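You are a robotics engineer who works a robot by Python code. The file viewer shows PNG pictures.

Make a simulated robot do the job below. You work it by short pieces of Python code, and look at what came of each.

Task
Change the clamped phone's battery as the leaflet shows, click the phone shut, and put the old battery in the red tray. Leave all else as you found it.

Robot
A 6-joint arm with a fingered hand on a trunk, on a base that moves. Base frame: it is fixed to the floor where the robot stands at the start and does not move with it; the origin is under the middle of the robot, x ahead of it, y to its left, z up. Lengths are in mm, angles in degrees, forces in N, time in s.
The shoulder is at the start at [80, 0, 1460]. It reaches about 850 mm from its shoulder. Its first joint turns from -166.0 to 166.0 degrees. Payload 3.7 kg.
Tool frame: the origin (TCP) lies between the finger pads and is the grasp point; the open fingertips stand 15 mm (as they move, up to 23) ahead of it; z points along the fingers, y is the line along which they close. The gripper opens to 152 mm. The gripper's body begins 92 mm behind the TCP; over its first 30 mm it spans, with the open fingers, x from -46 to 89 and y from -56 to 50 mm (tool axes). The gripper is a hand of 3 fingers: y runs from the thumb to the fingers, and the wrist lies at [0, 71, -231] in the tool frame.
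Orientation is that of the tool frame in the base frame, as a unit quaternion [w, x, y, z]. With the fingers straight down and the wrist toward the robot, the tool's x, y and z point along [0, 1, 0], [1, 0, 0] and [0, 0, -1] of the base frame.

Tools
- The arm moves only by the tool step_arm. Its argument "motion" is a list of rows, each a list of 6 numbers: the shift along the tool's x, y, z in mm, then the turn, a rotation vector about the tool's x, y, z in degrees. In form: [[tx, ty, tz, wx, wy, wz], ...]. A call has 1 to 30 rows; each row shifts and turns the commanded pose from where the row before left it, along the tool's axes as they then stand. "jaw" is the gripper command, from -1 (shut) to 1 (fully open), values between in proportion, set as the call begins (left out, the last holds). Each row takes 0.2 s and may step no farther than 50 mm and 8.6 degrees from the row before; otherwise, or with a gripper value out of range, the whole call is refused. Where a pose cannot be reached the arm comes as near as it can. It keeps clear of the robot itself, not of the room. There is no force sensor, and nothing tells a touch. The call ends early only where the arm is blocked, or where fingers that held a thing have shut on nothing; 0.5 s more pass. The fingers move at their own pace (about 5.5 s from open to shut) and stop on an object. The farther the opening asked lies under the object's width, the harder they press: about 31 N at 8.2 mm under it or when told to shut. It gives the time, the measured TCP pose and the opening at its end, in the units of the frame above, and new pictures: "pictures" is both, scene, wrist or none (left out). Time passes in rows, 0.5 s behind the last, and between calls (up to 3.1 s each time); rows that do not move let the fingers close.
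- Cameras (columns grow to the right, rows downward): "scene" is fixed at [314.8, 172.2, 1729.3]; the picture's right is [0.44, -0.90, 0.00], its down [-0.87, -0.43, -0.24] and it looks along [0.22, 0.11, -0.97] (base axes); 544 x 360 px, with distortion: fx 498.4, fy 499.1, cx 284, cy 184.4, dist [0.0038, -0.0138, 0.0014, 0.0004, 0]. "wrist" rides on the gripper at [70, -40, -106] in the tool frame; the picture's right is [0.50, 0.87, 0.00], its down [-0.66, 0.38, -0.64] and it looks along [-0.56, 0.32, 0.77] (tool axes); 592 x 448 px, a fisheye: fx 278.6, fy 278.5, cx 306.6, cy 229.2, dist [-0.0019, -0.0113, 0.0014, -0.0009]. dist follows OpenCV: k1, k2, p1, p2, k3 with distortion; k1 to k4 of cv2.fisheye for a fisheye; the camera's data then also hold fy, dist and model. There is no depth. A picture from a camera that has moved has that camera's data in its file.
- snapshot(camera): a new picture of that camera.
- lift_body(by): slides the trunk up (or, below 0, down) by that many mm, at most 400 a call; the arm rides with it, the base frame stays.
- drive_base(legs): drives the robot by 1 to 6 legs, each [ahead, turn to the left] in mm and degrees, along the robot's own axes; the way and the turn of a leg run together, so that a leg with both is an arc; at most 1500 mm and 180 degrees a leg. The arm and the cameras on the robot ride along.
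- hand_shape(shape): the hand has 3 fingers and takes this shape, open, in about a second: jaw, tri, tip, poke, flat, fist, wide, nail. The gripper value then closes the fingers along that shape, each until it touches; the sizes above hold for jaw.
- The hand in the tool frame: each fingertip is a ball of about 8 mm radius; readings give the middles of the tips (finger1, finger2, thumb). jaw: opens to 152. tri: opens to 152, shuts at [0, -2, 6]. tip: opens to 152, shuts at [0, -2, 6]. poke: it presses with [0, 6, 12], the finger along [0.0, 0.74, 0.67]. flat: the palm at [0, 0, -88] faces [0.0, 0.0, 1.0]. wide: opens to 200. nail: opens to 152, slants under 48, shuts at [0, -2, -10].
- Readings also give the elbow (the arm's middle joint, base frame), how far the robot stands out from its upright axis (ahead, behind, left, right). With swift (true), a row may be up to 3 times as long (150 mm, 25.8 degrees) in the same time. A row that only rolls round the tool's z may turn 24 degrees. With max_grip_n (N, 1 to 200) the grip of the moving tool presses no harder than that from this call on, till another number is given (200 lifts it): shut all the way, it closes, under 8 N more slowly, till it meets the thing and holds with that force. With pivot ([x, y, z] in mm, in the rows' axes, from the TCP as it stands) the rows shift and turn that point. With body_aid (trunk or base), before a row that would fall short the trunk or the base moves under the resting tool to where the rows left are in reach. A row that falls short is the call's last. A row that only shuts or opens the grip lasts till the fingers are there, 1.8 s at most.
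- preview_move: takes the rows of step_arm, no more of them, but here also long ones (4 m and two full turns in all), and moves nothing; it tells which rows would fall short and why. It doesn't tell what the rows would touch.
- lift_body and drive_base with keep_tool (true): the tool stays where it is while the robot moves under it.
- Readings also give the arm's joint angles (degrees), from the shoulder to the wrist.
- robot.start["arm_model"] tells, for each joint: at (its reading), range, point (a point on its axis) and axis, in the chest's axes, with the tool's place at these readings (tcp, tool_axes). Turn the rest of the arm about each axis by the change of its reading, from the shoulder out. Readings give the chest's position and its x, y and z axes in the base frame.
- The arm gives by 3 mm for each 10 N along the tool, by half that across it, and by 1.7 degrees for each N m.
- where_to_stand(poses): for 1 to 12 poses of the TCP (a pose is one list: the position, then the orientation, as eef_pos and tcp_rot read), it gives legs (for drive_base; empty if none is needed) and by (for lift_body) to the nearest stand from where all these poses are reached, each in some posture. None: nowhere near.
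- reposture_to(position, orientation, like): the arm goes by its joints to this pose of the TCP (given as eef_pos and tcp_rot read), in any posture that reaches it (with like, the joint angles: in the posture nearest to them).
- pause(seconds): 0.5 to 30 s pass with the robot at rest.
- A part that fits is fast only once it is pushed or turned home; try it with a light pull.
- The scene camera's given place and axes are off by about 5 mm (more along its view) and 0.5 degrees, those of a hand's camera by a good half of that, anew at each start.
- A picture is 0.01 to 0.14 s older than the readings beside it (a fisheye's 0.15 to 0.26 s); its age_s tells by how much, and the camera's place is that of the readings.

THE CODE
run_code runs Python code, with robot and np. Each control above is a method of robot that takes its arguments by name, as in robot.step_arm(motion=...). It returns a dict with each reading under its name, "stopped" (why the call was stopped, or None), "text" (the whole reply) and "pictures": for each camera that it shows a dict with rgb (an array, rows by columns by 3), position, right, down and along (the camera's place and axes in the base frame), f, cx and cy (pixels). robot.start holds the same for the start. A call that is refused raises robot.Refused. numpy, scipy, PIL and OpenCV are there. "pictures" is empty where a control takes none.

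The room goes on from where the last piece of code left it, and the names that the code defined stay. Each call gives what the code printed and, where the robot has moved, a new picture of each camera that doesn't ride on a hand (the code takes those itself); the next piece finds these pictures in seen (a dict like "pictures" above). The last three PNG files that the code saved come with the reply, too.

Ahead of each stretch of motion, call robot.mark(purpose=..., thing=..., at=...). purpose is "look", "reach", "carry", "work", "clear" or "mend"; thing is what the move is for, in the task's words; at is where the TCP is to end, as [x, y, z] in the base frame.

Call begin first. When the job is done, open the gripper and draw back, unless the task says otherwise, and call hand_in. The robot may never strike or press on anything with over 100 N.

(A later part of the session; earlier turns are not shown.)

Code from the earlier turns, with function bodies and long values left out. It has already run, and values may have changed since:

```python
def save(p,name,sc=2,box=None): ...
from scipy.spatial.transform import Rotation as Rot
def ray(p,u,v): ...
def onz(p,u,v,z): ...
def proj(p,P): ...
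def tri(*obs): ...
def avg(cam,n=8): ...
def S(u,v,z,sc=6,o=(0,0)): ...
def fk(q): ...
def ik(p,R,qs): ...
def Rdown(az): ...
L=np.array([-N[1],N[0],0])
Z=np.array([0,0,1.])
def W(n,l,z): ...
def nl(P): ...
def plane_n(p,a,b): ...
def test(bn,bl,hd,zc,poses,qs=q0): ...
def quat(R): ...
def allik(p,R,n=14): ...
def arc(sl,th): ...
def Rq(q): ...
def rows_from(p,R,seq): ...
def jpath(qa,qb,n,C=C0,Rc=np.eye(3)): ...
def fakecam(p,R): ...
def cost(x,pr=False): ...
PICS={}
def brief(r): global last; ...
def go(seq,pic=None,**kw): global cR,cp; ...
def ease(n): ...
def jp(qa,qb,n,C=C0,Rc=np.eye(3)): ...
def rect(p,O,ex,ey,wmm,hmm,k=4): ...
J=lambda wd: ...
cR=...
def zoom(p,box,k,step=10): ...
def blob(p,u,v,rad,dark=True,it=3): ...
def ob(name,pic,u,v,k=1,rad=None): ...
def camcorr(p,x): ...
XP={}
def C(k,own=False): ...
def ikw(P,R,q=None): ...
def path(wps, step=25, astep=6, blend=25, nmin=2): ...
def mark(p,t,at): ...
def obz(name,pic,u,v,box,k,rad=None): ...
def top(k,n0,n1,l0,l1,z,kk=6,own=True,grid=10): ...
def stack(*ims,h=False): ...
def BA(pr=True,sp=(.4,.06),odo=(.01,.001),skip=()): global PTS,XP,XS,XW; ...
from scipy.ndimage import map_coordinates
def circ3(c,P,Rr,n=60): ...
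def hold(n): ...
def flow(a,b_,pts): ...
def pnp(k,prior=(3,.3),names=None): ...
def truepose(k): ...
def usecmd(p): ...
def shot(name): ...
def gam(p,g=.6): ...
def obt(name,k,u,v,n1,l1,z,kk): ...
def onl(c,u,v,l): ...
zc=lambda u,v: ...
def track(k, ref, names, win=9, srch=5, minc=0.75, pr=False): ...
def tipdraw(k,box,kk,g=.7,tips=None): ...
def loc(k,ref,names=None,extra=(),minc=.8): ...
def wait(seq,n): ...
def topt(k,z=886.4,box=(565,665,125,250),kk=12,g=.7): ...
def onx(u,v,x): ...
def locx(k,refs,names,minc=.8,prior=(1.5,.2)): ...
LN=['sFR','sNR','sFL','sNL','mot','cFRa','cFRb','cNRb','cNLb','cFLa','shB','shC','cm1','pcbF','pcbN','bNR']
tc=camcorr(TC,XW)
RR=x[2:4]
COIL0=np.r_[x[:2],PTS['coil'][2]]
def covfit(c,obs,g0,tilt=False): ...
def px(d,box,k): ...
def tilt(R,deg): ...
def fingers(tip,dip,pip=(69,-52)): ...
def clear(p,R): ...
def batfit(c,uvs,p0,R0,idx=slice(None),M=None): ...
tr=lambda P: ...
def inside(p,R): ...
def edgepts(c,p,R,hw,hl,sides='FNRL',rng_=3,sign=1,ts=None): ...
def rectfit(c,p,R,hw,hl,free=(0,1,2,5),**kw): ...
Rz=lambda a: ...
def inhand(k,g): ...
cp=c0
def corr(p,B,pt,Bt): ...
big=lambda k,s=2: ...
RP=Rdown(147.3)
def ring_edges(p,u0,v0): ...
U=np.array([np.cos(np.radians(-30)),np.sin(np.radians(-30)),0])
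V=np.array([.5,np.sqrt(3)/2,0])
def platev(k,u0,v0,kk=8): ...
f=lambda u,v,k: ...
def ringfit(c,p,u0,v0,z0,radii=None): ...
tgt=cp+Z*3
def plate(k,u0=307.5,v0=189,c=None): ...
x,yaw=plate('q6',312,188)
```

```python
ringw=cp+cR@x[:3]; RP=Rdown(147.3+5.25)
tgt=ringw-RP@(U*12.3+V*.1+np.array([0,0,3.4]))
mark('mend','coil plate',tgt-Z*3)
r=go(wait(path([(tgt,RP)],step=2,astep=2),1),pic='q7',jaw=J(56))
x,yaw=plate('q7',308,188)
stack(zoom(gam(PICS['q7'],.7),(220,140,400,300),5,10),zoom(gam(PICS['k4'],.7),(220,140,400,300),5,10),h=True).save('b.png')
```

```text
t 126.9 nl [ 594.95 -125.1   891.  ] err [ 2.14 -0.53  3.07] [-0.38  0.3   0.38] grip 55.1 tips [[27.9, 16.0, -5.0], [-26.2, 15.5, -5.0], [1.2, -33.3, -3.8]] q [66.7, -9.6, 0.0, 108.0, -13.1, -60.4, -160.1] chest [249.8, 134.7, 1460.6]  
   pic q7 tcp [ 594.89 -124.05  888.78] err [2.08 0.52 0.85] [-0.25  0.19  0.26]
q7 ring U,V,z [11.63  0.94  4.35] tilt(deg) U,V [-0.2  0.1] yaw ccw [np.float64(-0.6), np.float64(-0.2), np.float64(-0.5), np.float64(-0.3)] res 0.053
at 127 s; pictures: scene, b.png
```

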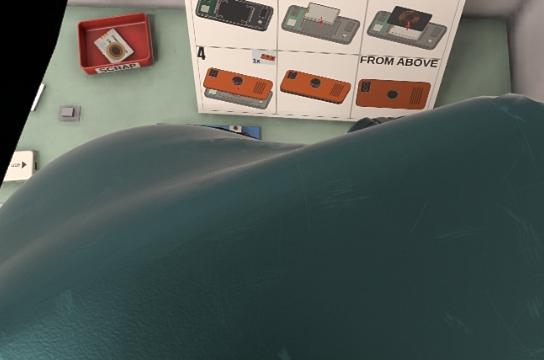

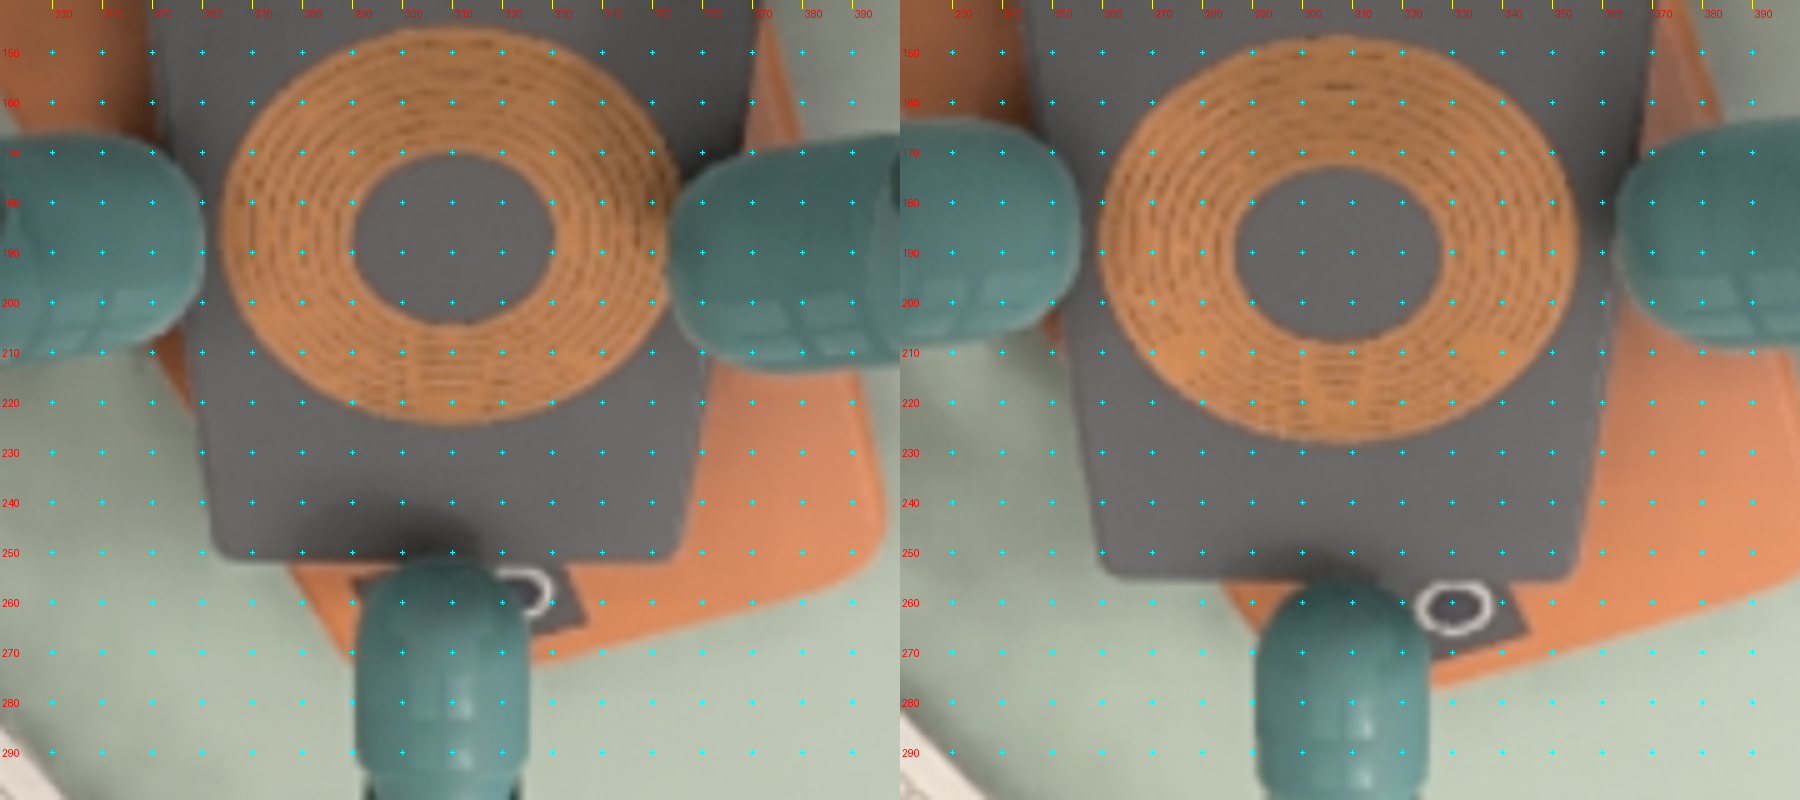

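```python
p=shot('q8'); print(p['tips'])
x,yaw=plate('q8',308,188)
stack(zoom(gam(PICS['q8'],.7),(220,140,400,300),5,10),zoom(gam(PICS['k4'],.7),(220,140,400,300),5,10),h=True).save('b.png')
```

```text
pic q8 tcp [ 594.89 -124.05  888.78] err [2.08 0.52 0.85] [-0.25  0.19  0.26]
[[ 27.9  16.   -5. ]
 [-26.2  15.5  -5. ]
 [  1.2 -33.3  -3.8]]
q8 ring U,V,z [11.62  0.94  4.36] tilt(deg) U,V [-0.2  0.1] yaw ccw [np.float64(-0.6), np.float64(-0.2), np.float64(-0.5), np.float64(0.2)] res 0.061
at 127 s; pictures: b.png
```

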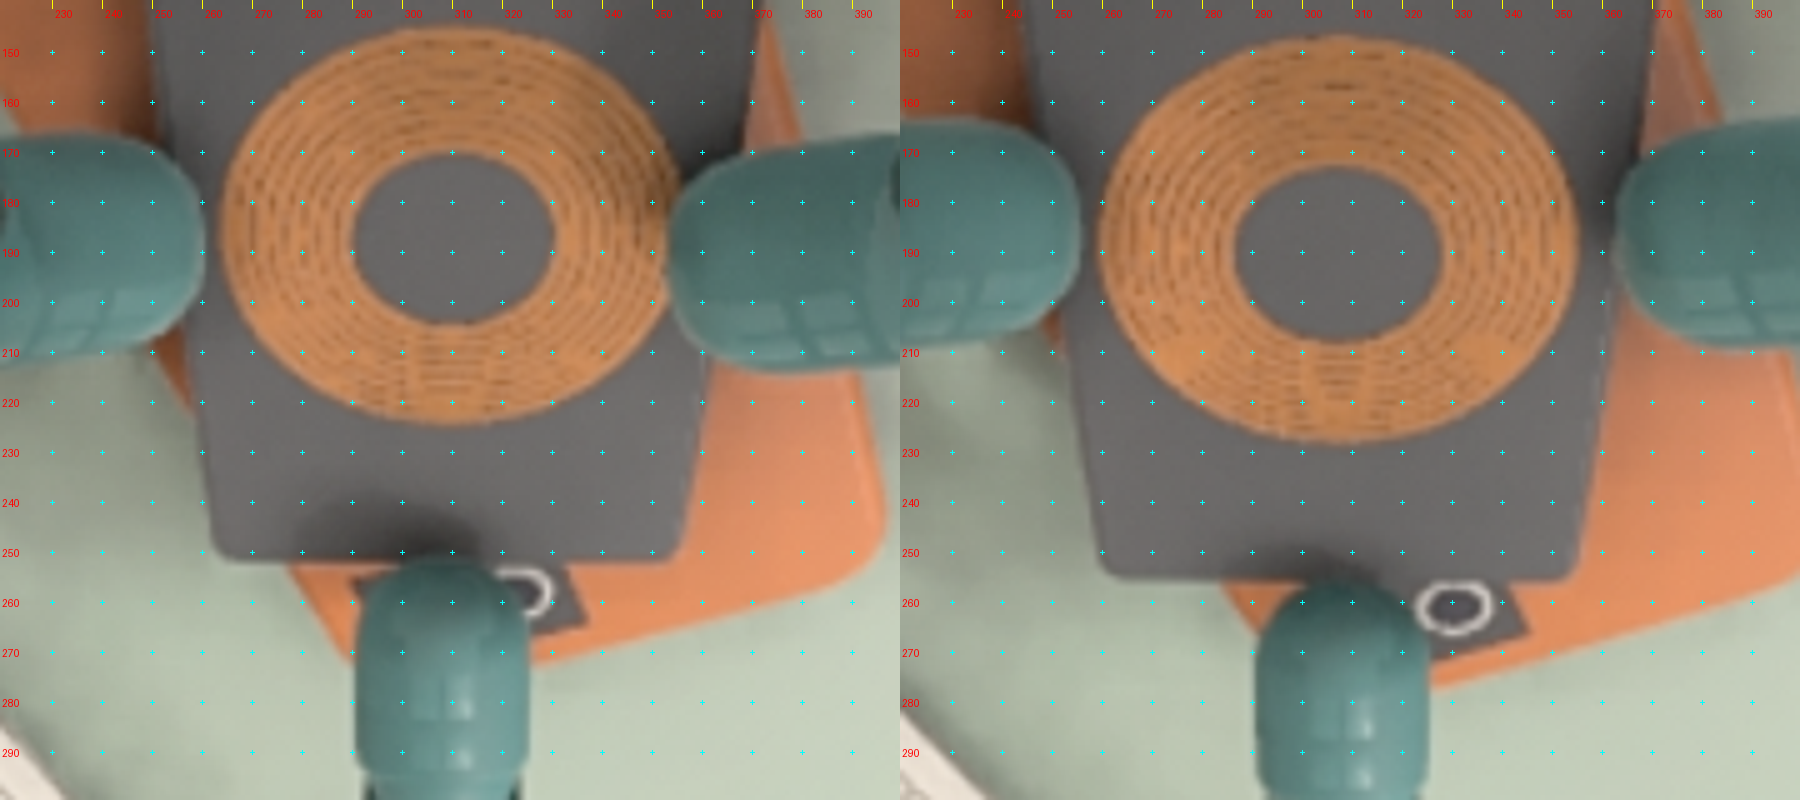

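```python
r=robot.pause(seconds=0.6); brief(r)
p=shot('q9')
x,yaw=plate('q9',308,188)
stack(zoom(gam(PICS['q9'],.7),(220,140,400,300),5,10),zoom(gam(PICS['k4'],.7),(220,140,400,300),5,10),h=True).save('b.png')
```

```text
t 127.5 nl [ 595.13 -125.19  891.  ] err [ 2.33 -0.62  3.07] [-0.26  0.2   0.22] grip 54.8 tips [[31.0, 17.5, -5.2], [-31.0, 17.1, -4.4], [-0.4, -35.6, -4.0]] q [66.7, -9.5, 0.0, 108.0, -13.1, -60.4, -160.0] chest [249.8, 134.7, 1460.6]  
   pic q9 tcp [ 595.11 -124.13  888.79] err [2.3  0.44 0.86] [-0.24  0.18  0.24]
q9 ring U,V,z [11.59  2.51  3.96] tilt(deg) U,V [ 0.1 -0. ] yaw ccw [np.float64(-1.7), np.float64(-1.5), np.float64(-1.7), np.float64(-1.9)] res 0.049
at 127 s; pictures: scene, b.png
```

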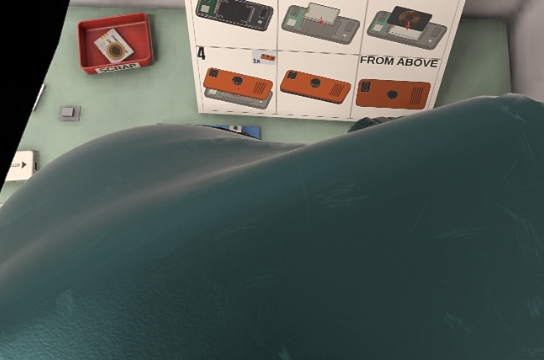

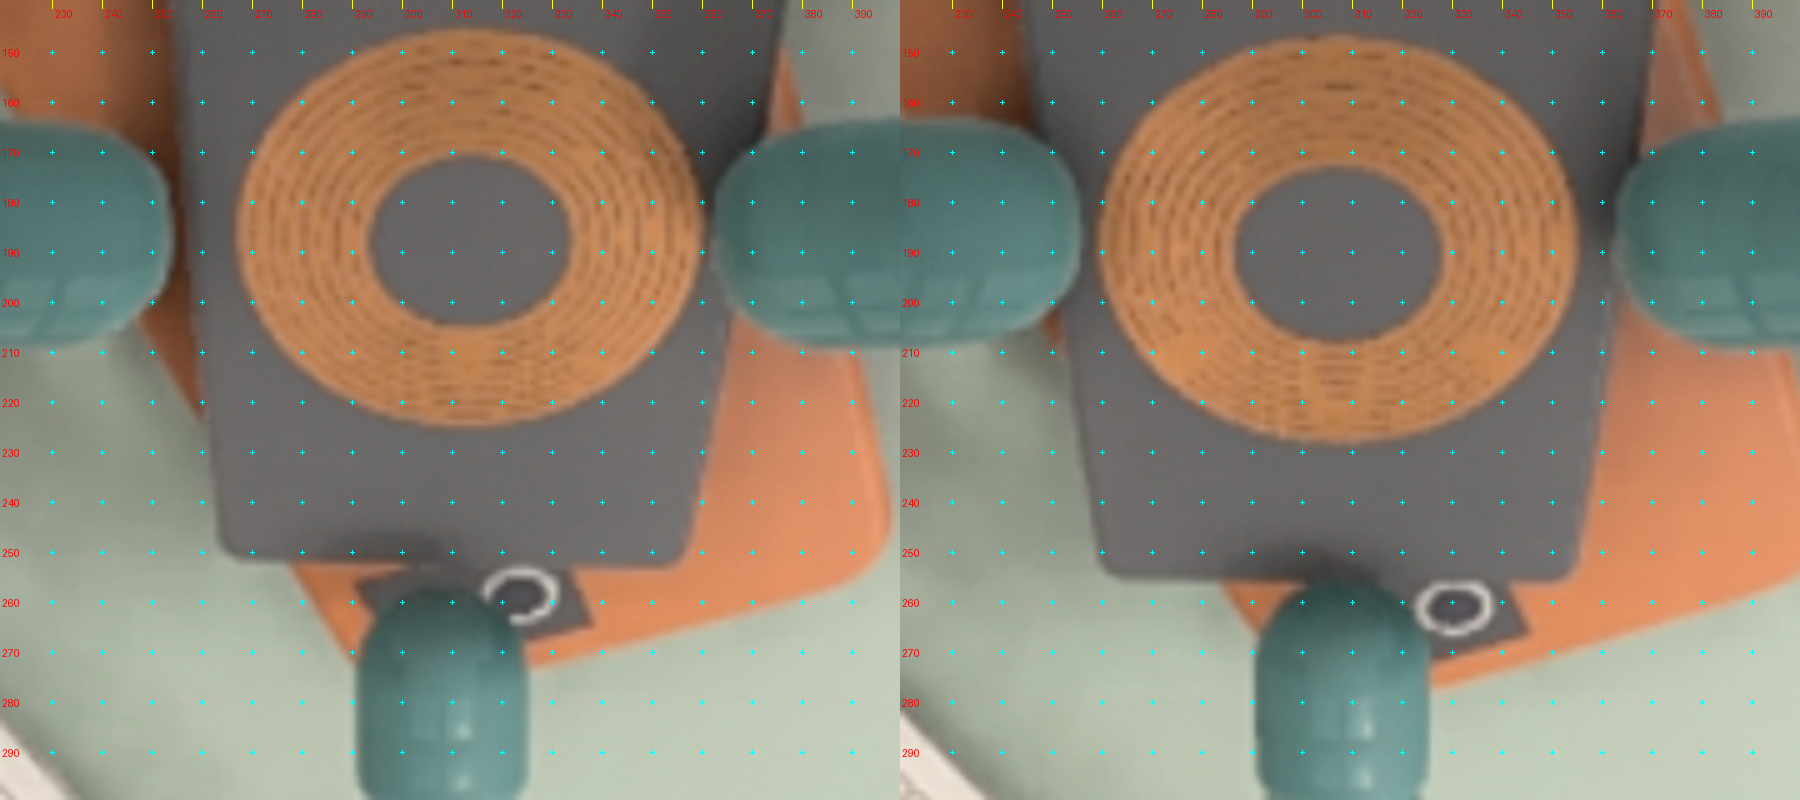

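```python
ringw=cp+cR@x[:3]; RP=Rdown(147.3+5.25-1.6)
tgt=ringw-RP@(U*11.4+V*.1+np.array([0,0,4.0]))
r=go(path([(tgt,RP)],step=2,astep=2))
r=go(hold(1),pic='q10',jaw=J(59.05))
x,yaw=plate('q10',308,188)
stack(zoom(gam(PICS['q10'],.7),(220,140,400,300),5,10),zoom(gam(PICS['n3'],.7),(220,140,400,300),5,10),h=True).save('b.png')
```

```text
t 128.2 nl [ 592.66 -122.88  891.  ] err [1.87 1.11 3.03] [-0.37  0.19  0.07] grip 54.8 tips [[31.0, 17.5, -5.2], [-31.0, 17.1, -4.4], [-0.4, -35.6, -4.0]] q [66.3, -9.8, 0.0, 108.2, -14.6, -60.9, -157.6] chest [249.8, 134.7, 1460.6]  
t 128.9 nl [ 592.89 -123.09  891.  ] err [2.1  0.9  3.03] [-0.24  0.09  0.07] grip 58.2 tips [[32.5, 19.1, -3.5], [-32.7, 18.6, -1.8], [0.2, -37.4, -1.6]] q [66.3, -9.8, 0.0, 108.2, -14.6, -60.9, -157.6] chest [249.9, 134.6, 1460.6]  
   pic q10 tcp [ 593.24 -122.5   890.33] err [2.45 1.49 2.35] [-0.2   0.21  0.12]
q10 ring U,V,z [11.54 -0.29  3.69] tilt(deg) U,V [ 0.3 -0.1] yaw ccw [np.float64(0.1), np.float64(0.2), np.float64(0.1), np.float64(-0.5)] res 0.052
at 129 s; pictures: scene, b.png
```

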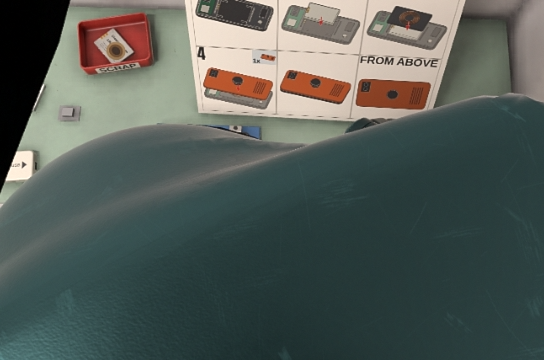

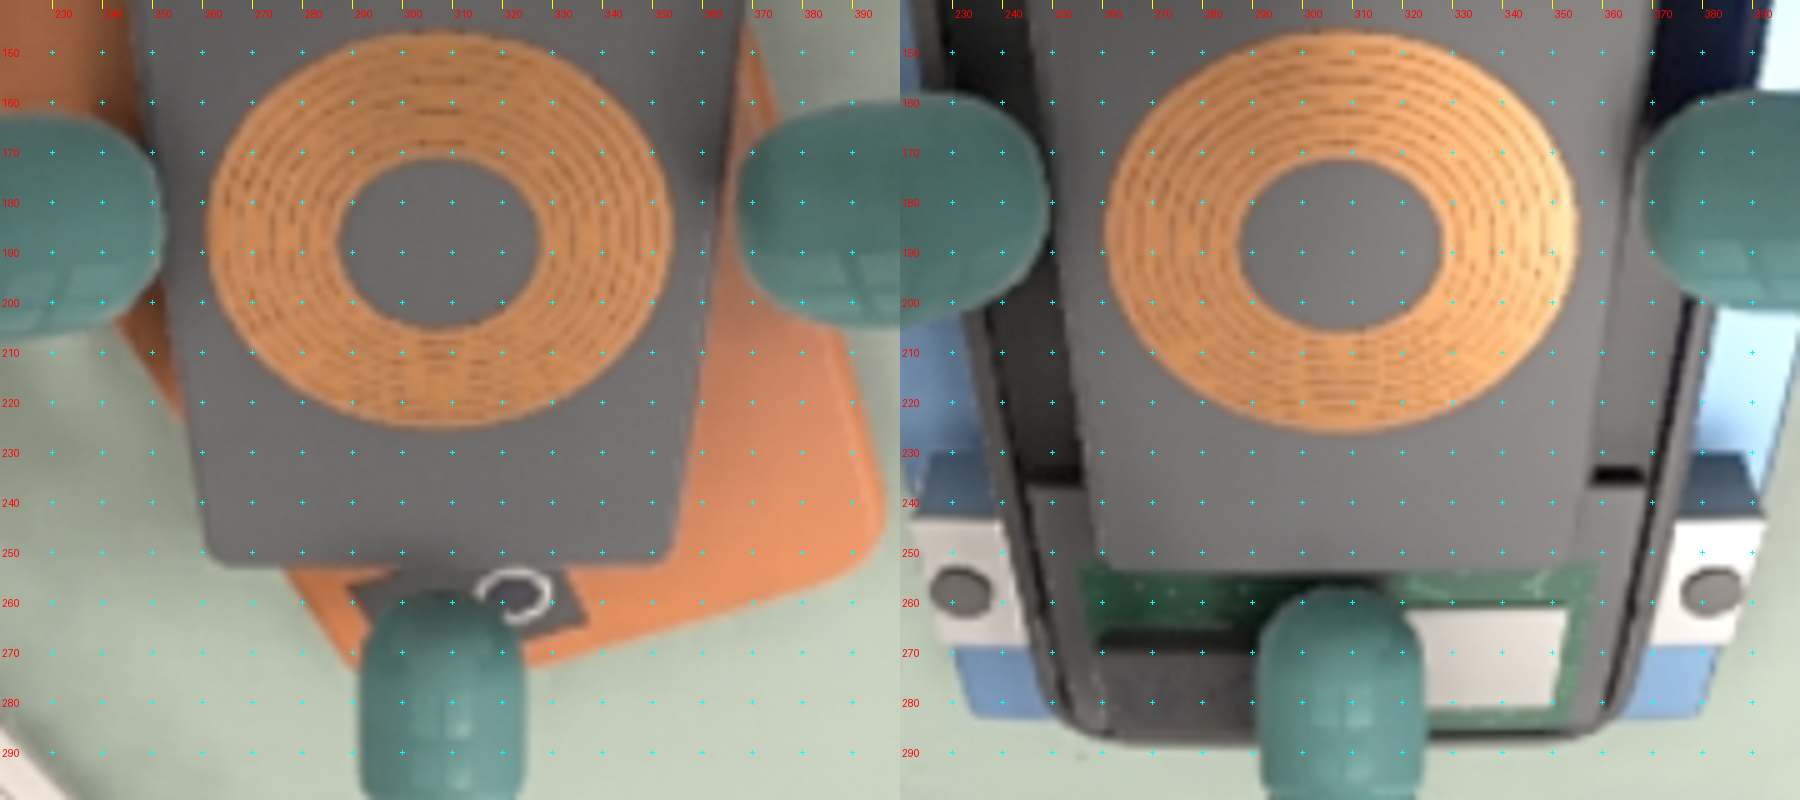

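```python
mid=cp+cR@(V*-.75+np.array([0,0,.6])); tgt=cp+cR@(V*-.75+U*.2+np.array([0,0,3.6]))
r=go(path([(mid,RP),(tgt,RP)],step=1.2,blend=.5),pic='q11')
x,yaw=plate('q11',308,190)
stack(zoom(gam(PICS['q11'],.7),(220,140,400,300),5,10),zoom(gam(PICS['n4'],.7),(220,140,400,300),5,10),h=True).save('b.png')
```

```text
t 129.9 nl [ 591.91 -125.06  886.4 ] err [ 0.51 -0.59  2.03] [-0.14  0.21  0.07] grip 58.4 tips [[32.5, 19.1, -3.5], [-32.7, 18.6, -1.8], [-0.9, -38.1, -2.7]] q [66.6, -9.7, 0.0, 107.3, -14.5, -60.1, -157.6] chest [249.9, 134.7, 1460.7]  
   pic q11 tcp [ 590.9  -125.    886.85] err [-0.5  -0.53  2.47] [-0.13  0.16  0.09]
q11 ring U,V,z [10.55  0.43  1.66] tilt(deg) U,V [ 0.2 -0.2] yaw ccw [np.float64(0.1), np.float64(0.2), np.float64(0.2), np.float64(0.1)] res 0.053
at 130 s; pictures: scene, b.png
```

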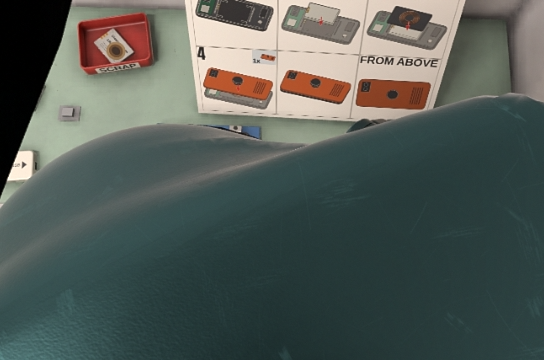

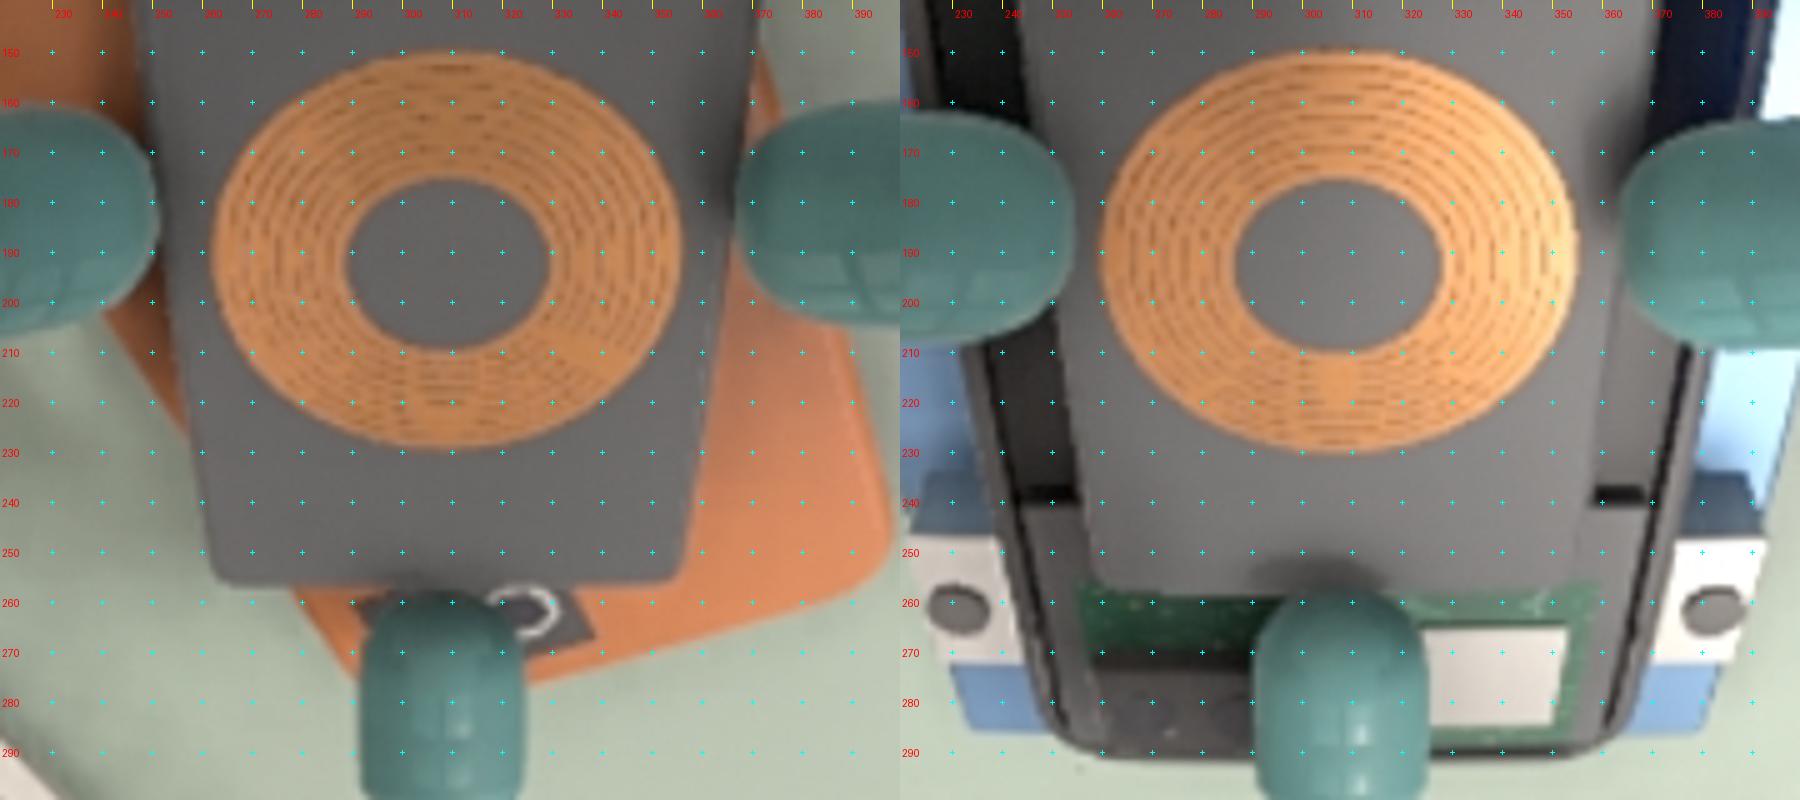

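```python
tgt=cp-Z*1.5
r=go(wait(path([(tgt,RP)],step=2),2),pic='q12',jaw=-1,max_grip_n=7)
x,yaw=plate('q12',308,190)
stack(zoom(gam(PICS['q12'],.7),(220,140,400,300),5,10),zoom(gam(PICS['n4'],.7),(220,140,400,300),5,10),h=True).save('b.png')
```

```text
t 131.3 nl [ 592.86 -124.39  884.9 ] err [1.46 0.08 2.03] [-0.37  0.19  0.07] grip 48.6 tips [[30.7, 18.4, -6.9], [-21.7, 12.9, -11.2], [-0.2, -36.7, -5.5]] q [66.3, -9.8, 0.0, 107.1, -14.8, -59.7, -157.3] chest [249.6, 134.7, 1460.7]  
   pic q12 tcp [ 592.22 -124.53  885.44] err [ 0.82 -0.06  2.57] [-0.22  0.13  0.03]
q12 ring U,V,z [11.42 -1.29 -1.67] tilt(deg) U,V [-1.2  2.2] yaw ccw [np.float64(0.9), np.float64(1.1), np.float64(0.8), np.float64(2.0)] res 0.064
at 131 s; pictures: scene, b.png
```

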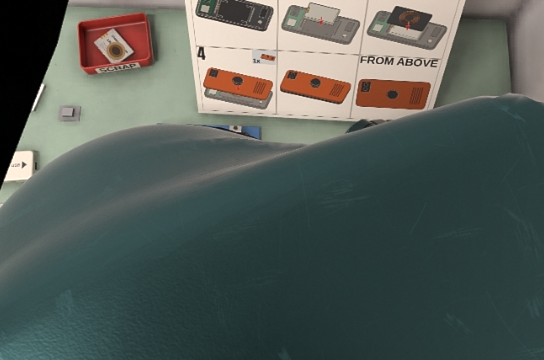

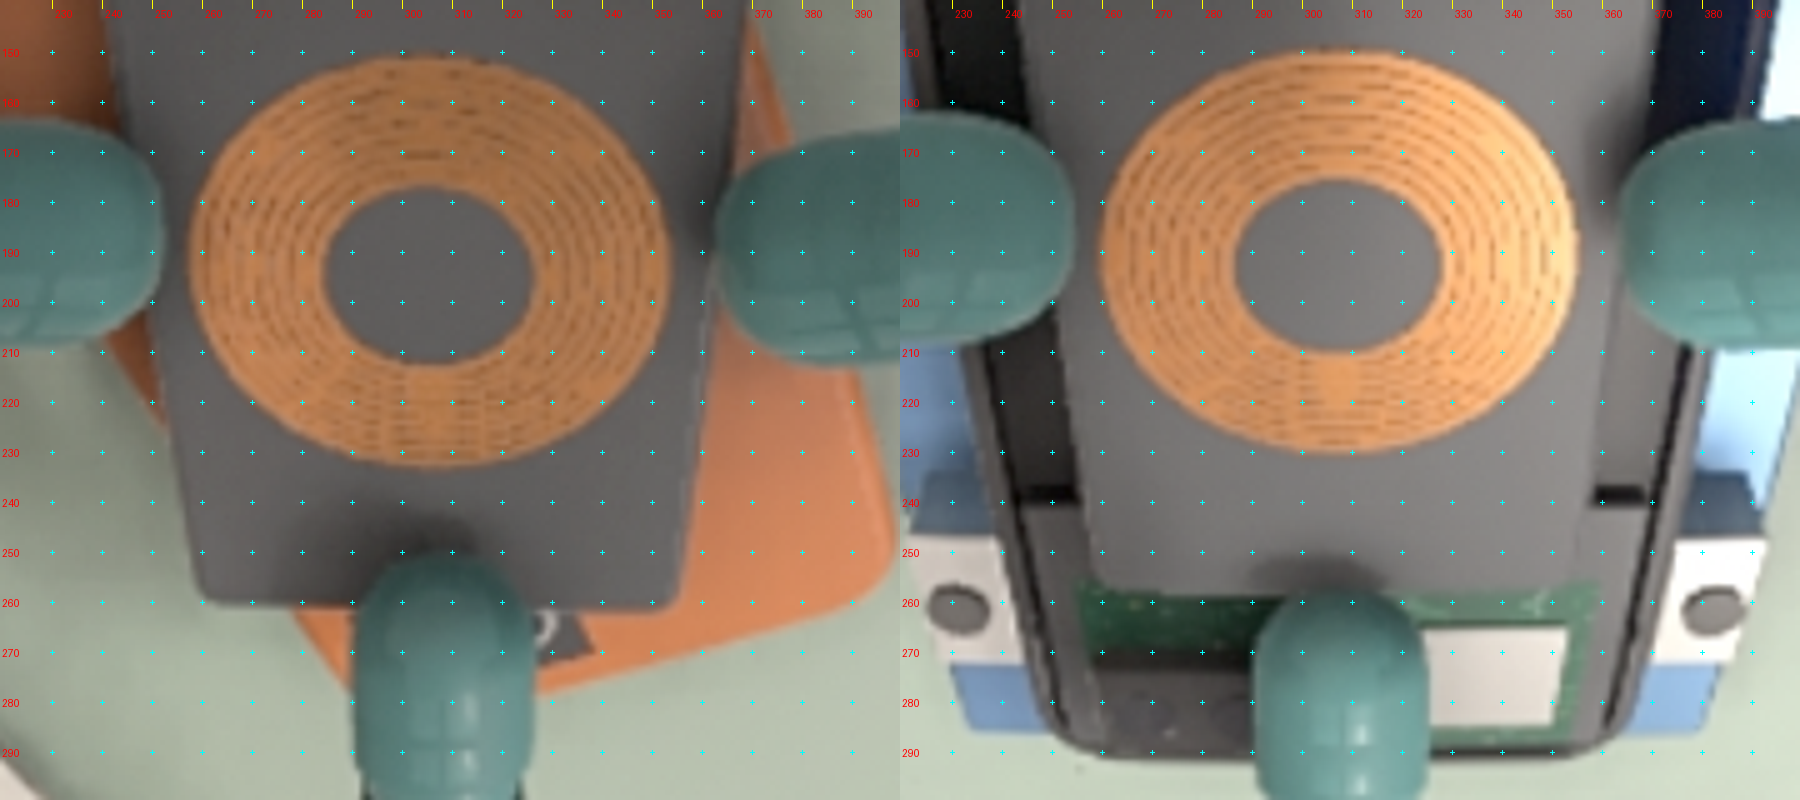

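```python
r=robot.pause(seconds=0.5); brief(r)
p=shot('q13')
x,yaw=plate('q13',305,193)
stack(zoom(gam(PICS['q13'],.7),(220,140,400,300),5,10),zoom(gam(PICS['q5'],.7),(220,140,400,300),5,10),h=True).save('b.png')
```

```text
t 131.8 nl [ 592.86 -124.39  884.8 ] err [1.46 0.08 1.93] [-0.37  0.19  0.07] grip 48.6 tips [[30.7, 18.4, -6.9], [-21.7, 12.9, -11.2], [-0.2, -36.7, -5.5]] q [66.3, -9.8, 0.0, 107.1, -14.8, -59.7, -157.3] chest [249.7, 134.7, 1460.7]  
   pic q13 tcp [ 592.28 -124.56  885.44] err [ 0.89 -0.09  2.57] [-0.22  0.14  0.04]
q13 ring U,V,z [11.48 -1.33 -1.83] tilt(deg) U,V [-1.4  2.4] yaw ccw [np.float64(0.6), np.float64(1.1), np.float64(0.7), np.float64(1.0)] res 0.055
at 132 s; pictures: scene, b.png
```

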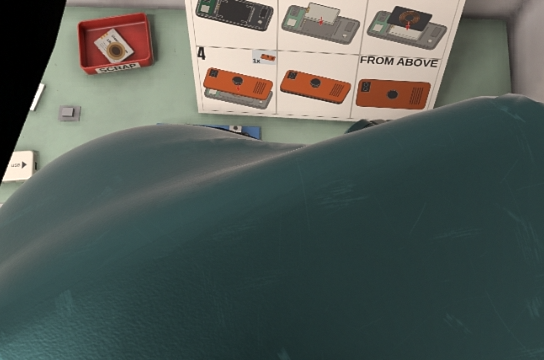

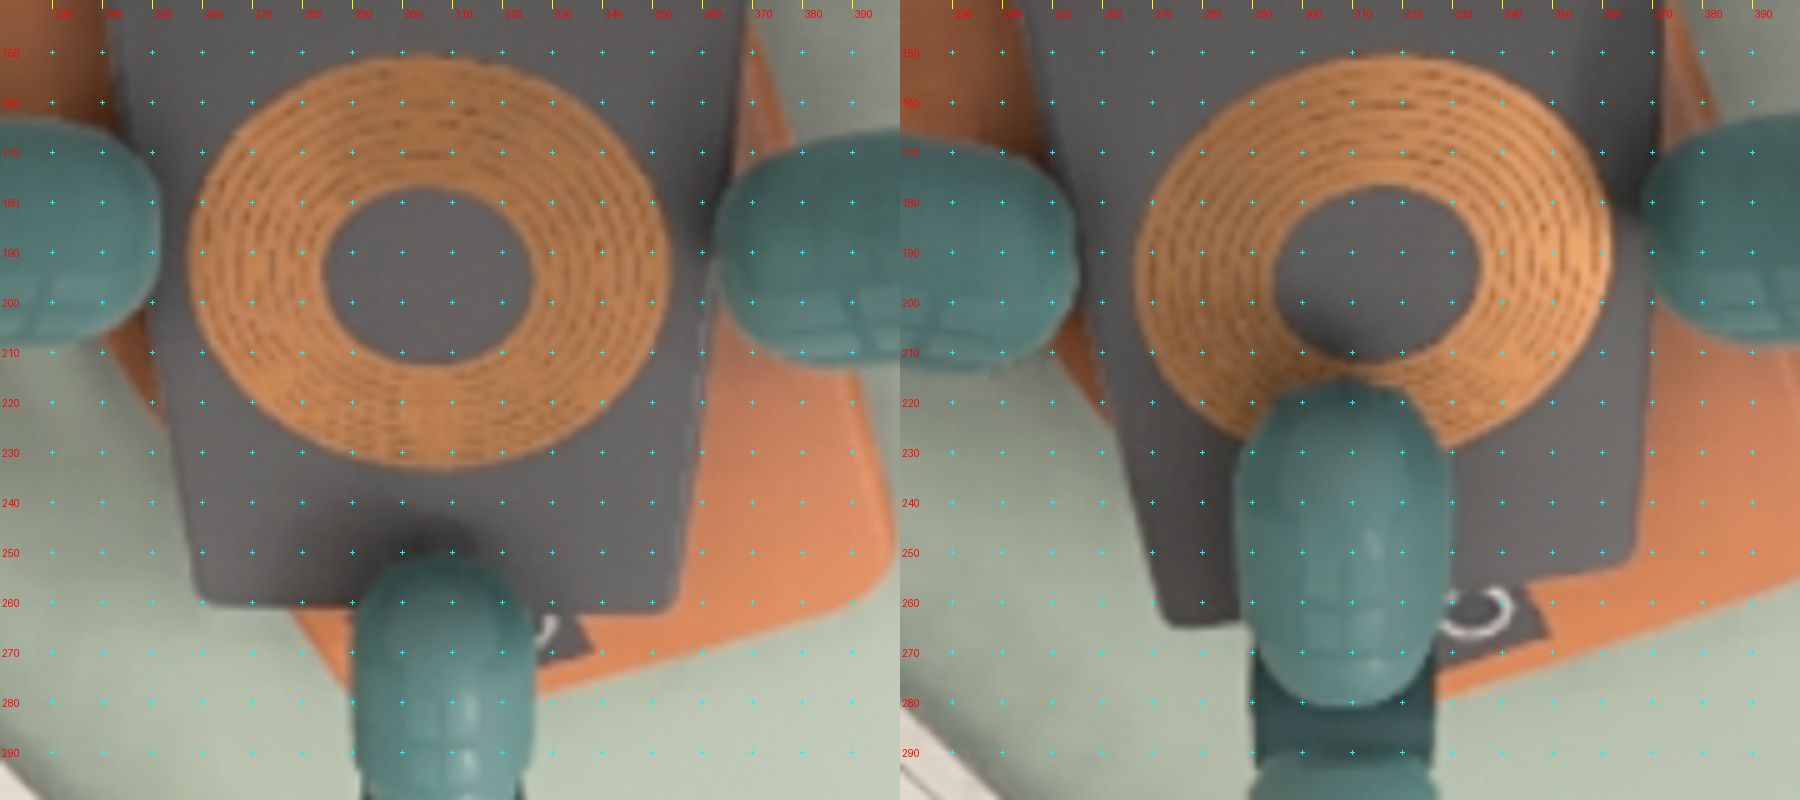

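```python
mark('carry','coil plate',W(613,197.5,887))
r=go(path([(cp+Z*6,RP)],step=1.5),pic='q14')
x,yaw=plate('q14',305,193)
stack(zoom(gam(PICS['q14'],.7),(180,70,440,320),3,20),zoom(gam(PICS['q13'],.7),(180,70,440,320),3,20),h=True).save('b.png')
```

```text
t 132.8 nl [ 594.18 -125.86  889.6 ] err [ 2.78 -1.39  0.73] [-0.14  0.21  0.07] grip 47.7 tips [[31.9, 18.0, -7.1], [-21.7, 12.9, -11.2], [-0.2, -36.7, -5.5]] q [66.4, -9.6, 0.0, 108.0, -14.5, -60.9, -157.7] chest [249.8, 134.7, 1460.6]  
   pic q14 tcp [ 592.83 -124.8   890.12] err [ 1.43 -0.33  1.24] [-0.14  0.19  0.01]
q14 ring U,V,z [11.47 -1.36 -1.46] tilt(deg) U,V [0.6 2.6] yaw ccw [np.float64(0.5), np.float64(0.8), np.float64(0.6), np.float64(0.9)] res 0.054
at 133 s; pictures: scene, b.png
```

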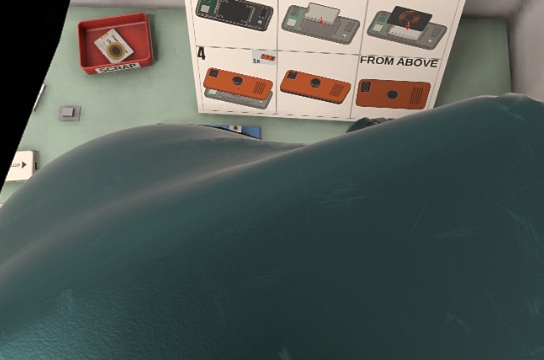

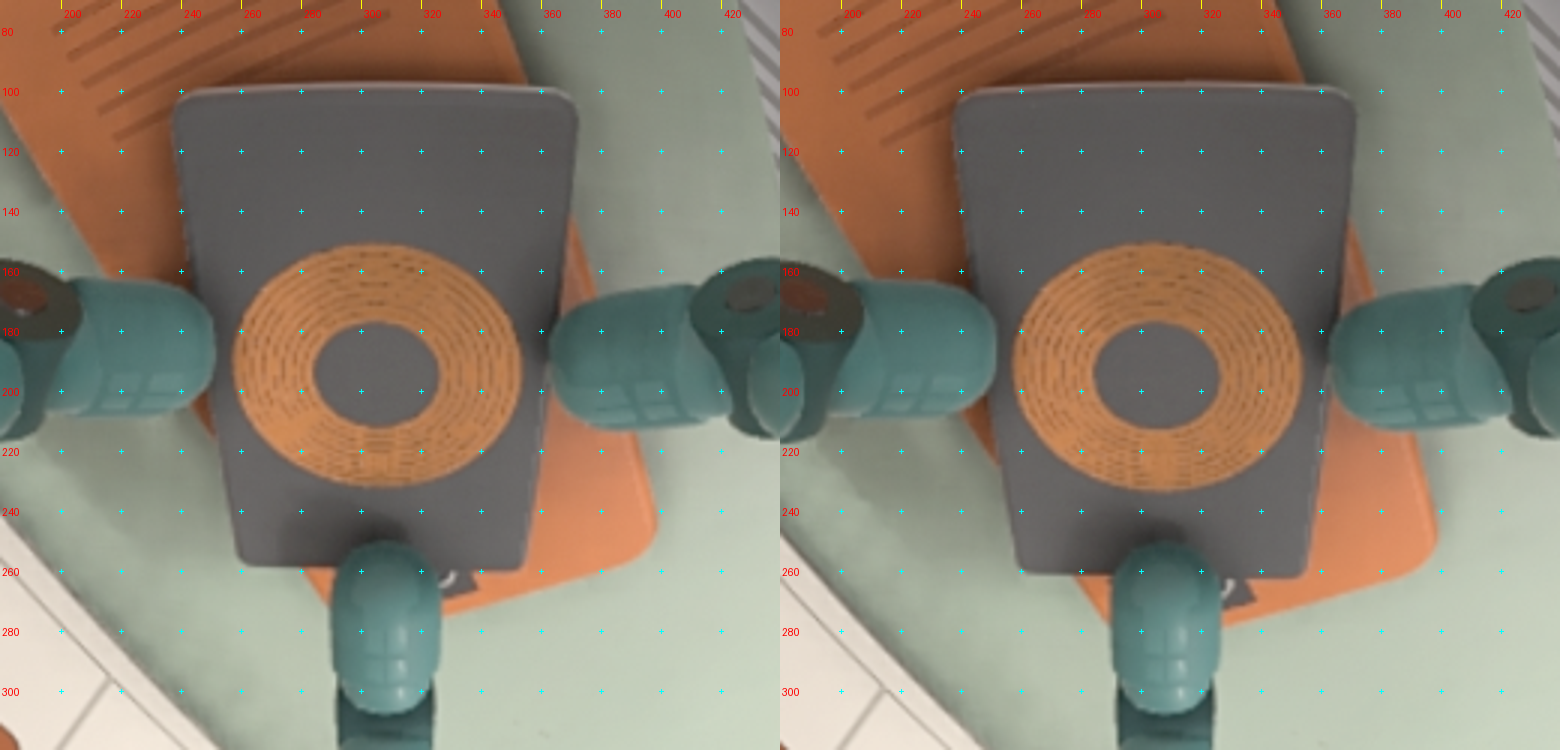

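```python
def pframe(x,yaw):
    nn=np.r_[x[3:5],1]; nn/=np.linalg.norm(nn); u=U-nn*(U@nn); u/=np.linalg.norm(u); v=np.cross(nn,u)
    ca,sa=np.cos(np.radians(yaw)),np.sin(np.radians(yaw)); return np.stack([ca*u-sa*v,sa*u+ca*v,nn],1)
PH=Rdown(174.13)@pframe(np.zeros(5),0)
RT=PH@pframe(x,yaw).T; PT=COIL0-RT@x[:3]; print(nl(PT),nl(np.degrees(Rot.from_matrix(RT@Rdown(174).T).as_rotvec())))
seq=path([(cp+Z*24,cR),(W(603,30,916),Rdown(160)),(PT+Z*27-L*15,RT),(PT+Z*14,RT)],step=20,blend=18)
print(len(seq),robot.preview_move(motion=rows_from(cp,cR,seq))['text'][:60])
r=go(seq,pic='q15')
x,yaw=plate('q15',305,193)
big('q15').save('a.png')
```

```text
[612.78 197.73 886.73] [ 0.55 -2.59 -0.58]
18 every row is in reach
fingertips at the last pose, as now be
t 136.9 nl [613.4  198.58 901.7 ] err [0.62 0.85 0.97] [ 0.07 -0.1   0.34] grip 48.0 tips [[31.4, 18.3, -5.2], [-21.7, 12.9, -11.2], [0.7, -35.8, -5.0]] q [-7.7, -7.5, 0.0, 108.0, -38.8, -84.2, -109.9] chest [249.9, 134.8, 1460.7]  
   pic q15 tcp [612.6  199.15 901.4 ] err [-0.17  1.42  0.67] [0.21 0.08 0.23]
q15 ring U,V,z [11.35  0.53 -1.23] tilt(deg) U,V [-1.1  0.2] yaw ccw [np.float64(3.2), np.float64(2.3), np.float64(2.3), np.float64(1.5)] res 0.036
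at 137 s; pictures: scene, a.png
```

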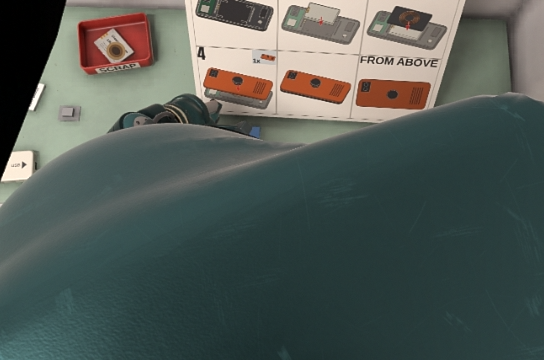

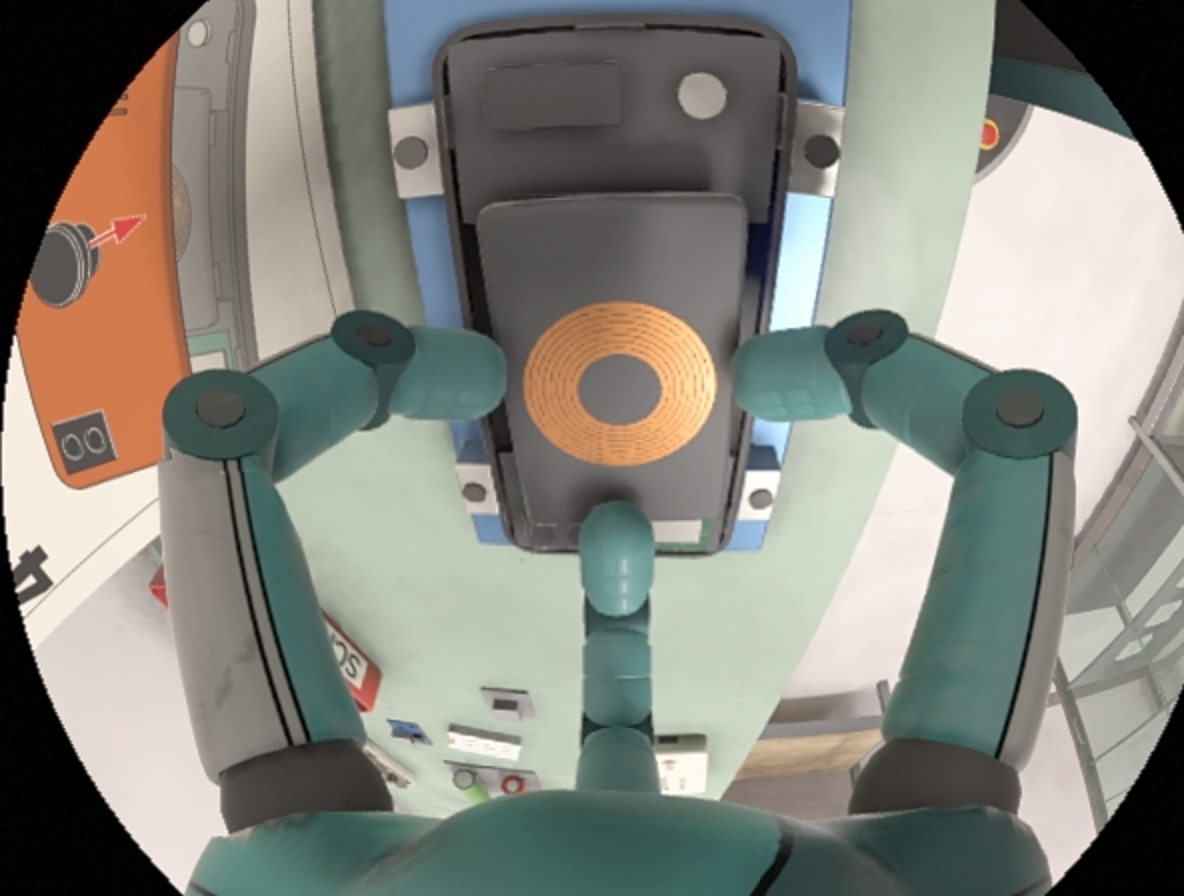

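```python
shot('q16')
def platew(k,u0=309,v0=193,refs=['n3']):
    x,yaw=plate(k,u0,v0); locx(k,refs,[LN]*len(refs)); p,R=truepose(k)
    pw=p+R@x[:3]; Bw=R@pframe(x,yaw)
    print('  plate',nl(pw),'-home',nl(pw-COIL0),'rot',nl(np.degrees(Rot.from_matrix(Bw@PH.T).as_rotvec())))
    return pw,Bw
pw,Bw=platew('q16',refs=['n6'])
for k in ['n3','n4','n5']:
    x_,y_=plate(k); 
    if k not in XP: locx(k,['n3'],[LN])
    p,R=truepose(k); print(k,nl(p+R@x_[:3]),nl(np.degrees(Rot.from_matrix(R@pframe(x_,y_)@PH.T).as_rotvec())))
```

```text
pic q16 tcp [612.6  199.15 901.4 ] err [-0.17  1.42  0.67] [0.21 0.08 0.23]
q16 ring U,V,z [11.29  0.53 -1.14] tilt(deg) U,V [-1.1  0.3] yaw ccw [np.float64(3.2), np.float64(2.3), np.float64(2.4), np.float64(1.7)] res 0.036
q16 res {'sFR': 0.1, 'sNR': 0.3, 'sFL': 0.2, 'sNL': 0.1, 'cFRa': 0.0, 'cFRb': 0.1, 'cNLb': 0.1, 'cFLa': 0.6, 'mot': 0.1, 'shC': 0.2, 'pcbN': 0.8}
  vision tcp [612.7  197.01 900.6 ] - cmd [-0.08 -0.71 -0.13] [ 0.17 -0.19  0.3 ] - reading [ 0.09 -2.13 -0.8 ]
  plate [612.06 185.71 901.56] -home [-1.89 -0.52 13.42] rot [ 1.78 -2.55  1.96]
n3 ring U,V,z [12.02 -0.15  2.55] tilt(deg) U,V [ 0.2 -0.1] yaw ccw [np.float64(-1.2), np.float64(-0.4), np.float64(-0.2), np.float64(-0.3)] res 0.045
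n3 [613.95 186.18 888.37] [ 0.04 -0.07 -0.06]
n4 ring U,V,z [11.32 -0.38  0.16] tilt(deg) U,V [ 0.2 -0. ] yaw ccw [np.float64(-1.1), np.float64(-0.4), np.float64(-0.3), np.float64(1.1)] res 0.046
n4 [613.97 186.18 888.44] [-0.02 -0.1  -0.13]
n5 ring U,V,z [11.55 -0.33 -0.09] tilt(deg) U,V [0.1 0.2] yaw ccw [np.float64(-1.2), np.float64(-0.4), np.float64(-0.4), np.float64(1.0)] res 0.045
n5 [614.01 186.16 888.32] [-0.01 -0.03 -0.12]
at 137 s; pictures: none, as the robot has not moved
```

```python
CH=W(613.97,186.18,888.37)
tp,tR=corr(pw,Bw,CH+Z*3.5,PH)
r=go(path([(tp+Z*3,tR),(tp,tR)],step=3,astep=1.2,blend=2),pic='q17')
pw,Bw=platew('q17')
stack(zoom(gam(PICS['q17'],.7),(180,40,440,320),3,20),zoom(gam(PICS['n4'],.7),(180,40,440,320),3,20),h=True).save('b.png')
```

```text
t 138.1 nl [615.43 197.23 892.9 ] err [ 0.38 -0.9   2.27] [-0.02  0.    0.32] grip 48.0 tips [[31.4, 18.3, -5.2], [-21.7, 12.9, -11.2], [0.7, -35.8, -5.0]] q [-7.4, -4.8, 0.0, 103.6, -38.9, -86.4, -109.6] chest [249.7, 134.6, 1460.6]  
   pic q17 tcp [614.56 197.77 891.51] err [-0.49 -0.36  0.88] [-0.01  0.02  0.31]
q17 ring U,V,z [11.51  0.57 -1.48] tilt(deg) U,V [-0.9 -0. ] yaw ccw [np.float64(1.5), np.float64(2.3), np.float64(2.4), np.float64(0.9)] res 0.038
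q17 res {'sFR': 0.1, 'sNR': 0.2, 'sFL': 0.1, 'sNL': 0.2, 'cNRb': 0.5, 'cFRa': 0.1, 'cFRb': 0.0, 'cNLb': 0.5, 'cFLa': 0.4, 'mot': 0.2, 'shB': 0.2, 'shC': 0.1, 'pcbN': 0.3}
  vision tcp [615.24 197.6  892.4 ] - cmd [ 0.19 -0.53  1.77] [ 0.19 -0.05  0.24] - reading [ 0.68 -0.17  0.89]
  plate [614.21 186.15 894.1 ] -home [ 0.25 -0.08  5.96] rot [-0.21 -0.13 -0.5 ]
at 138 s; pictures: scene, b.png
```

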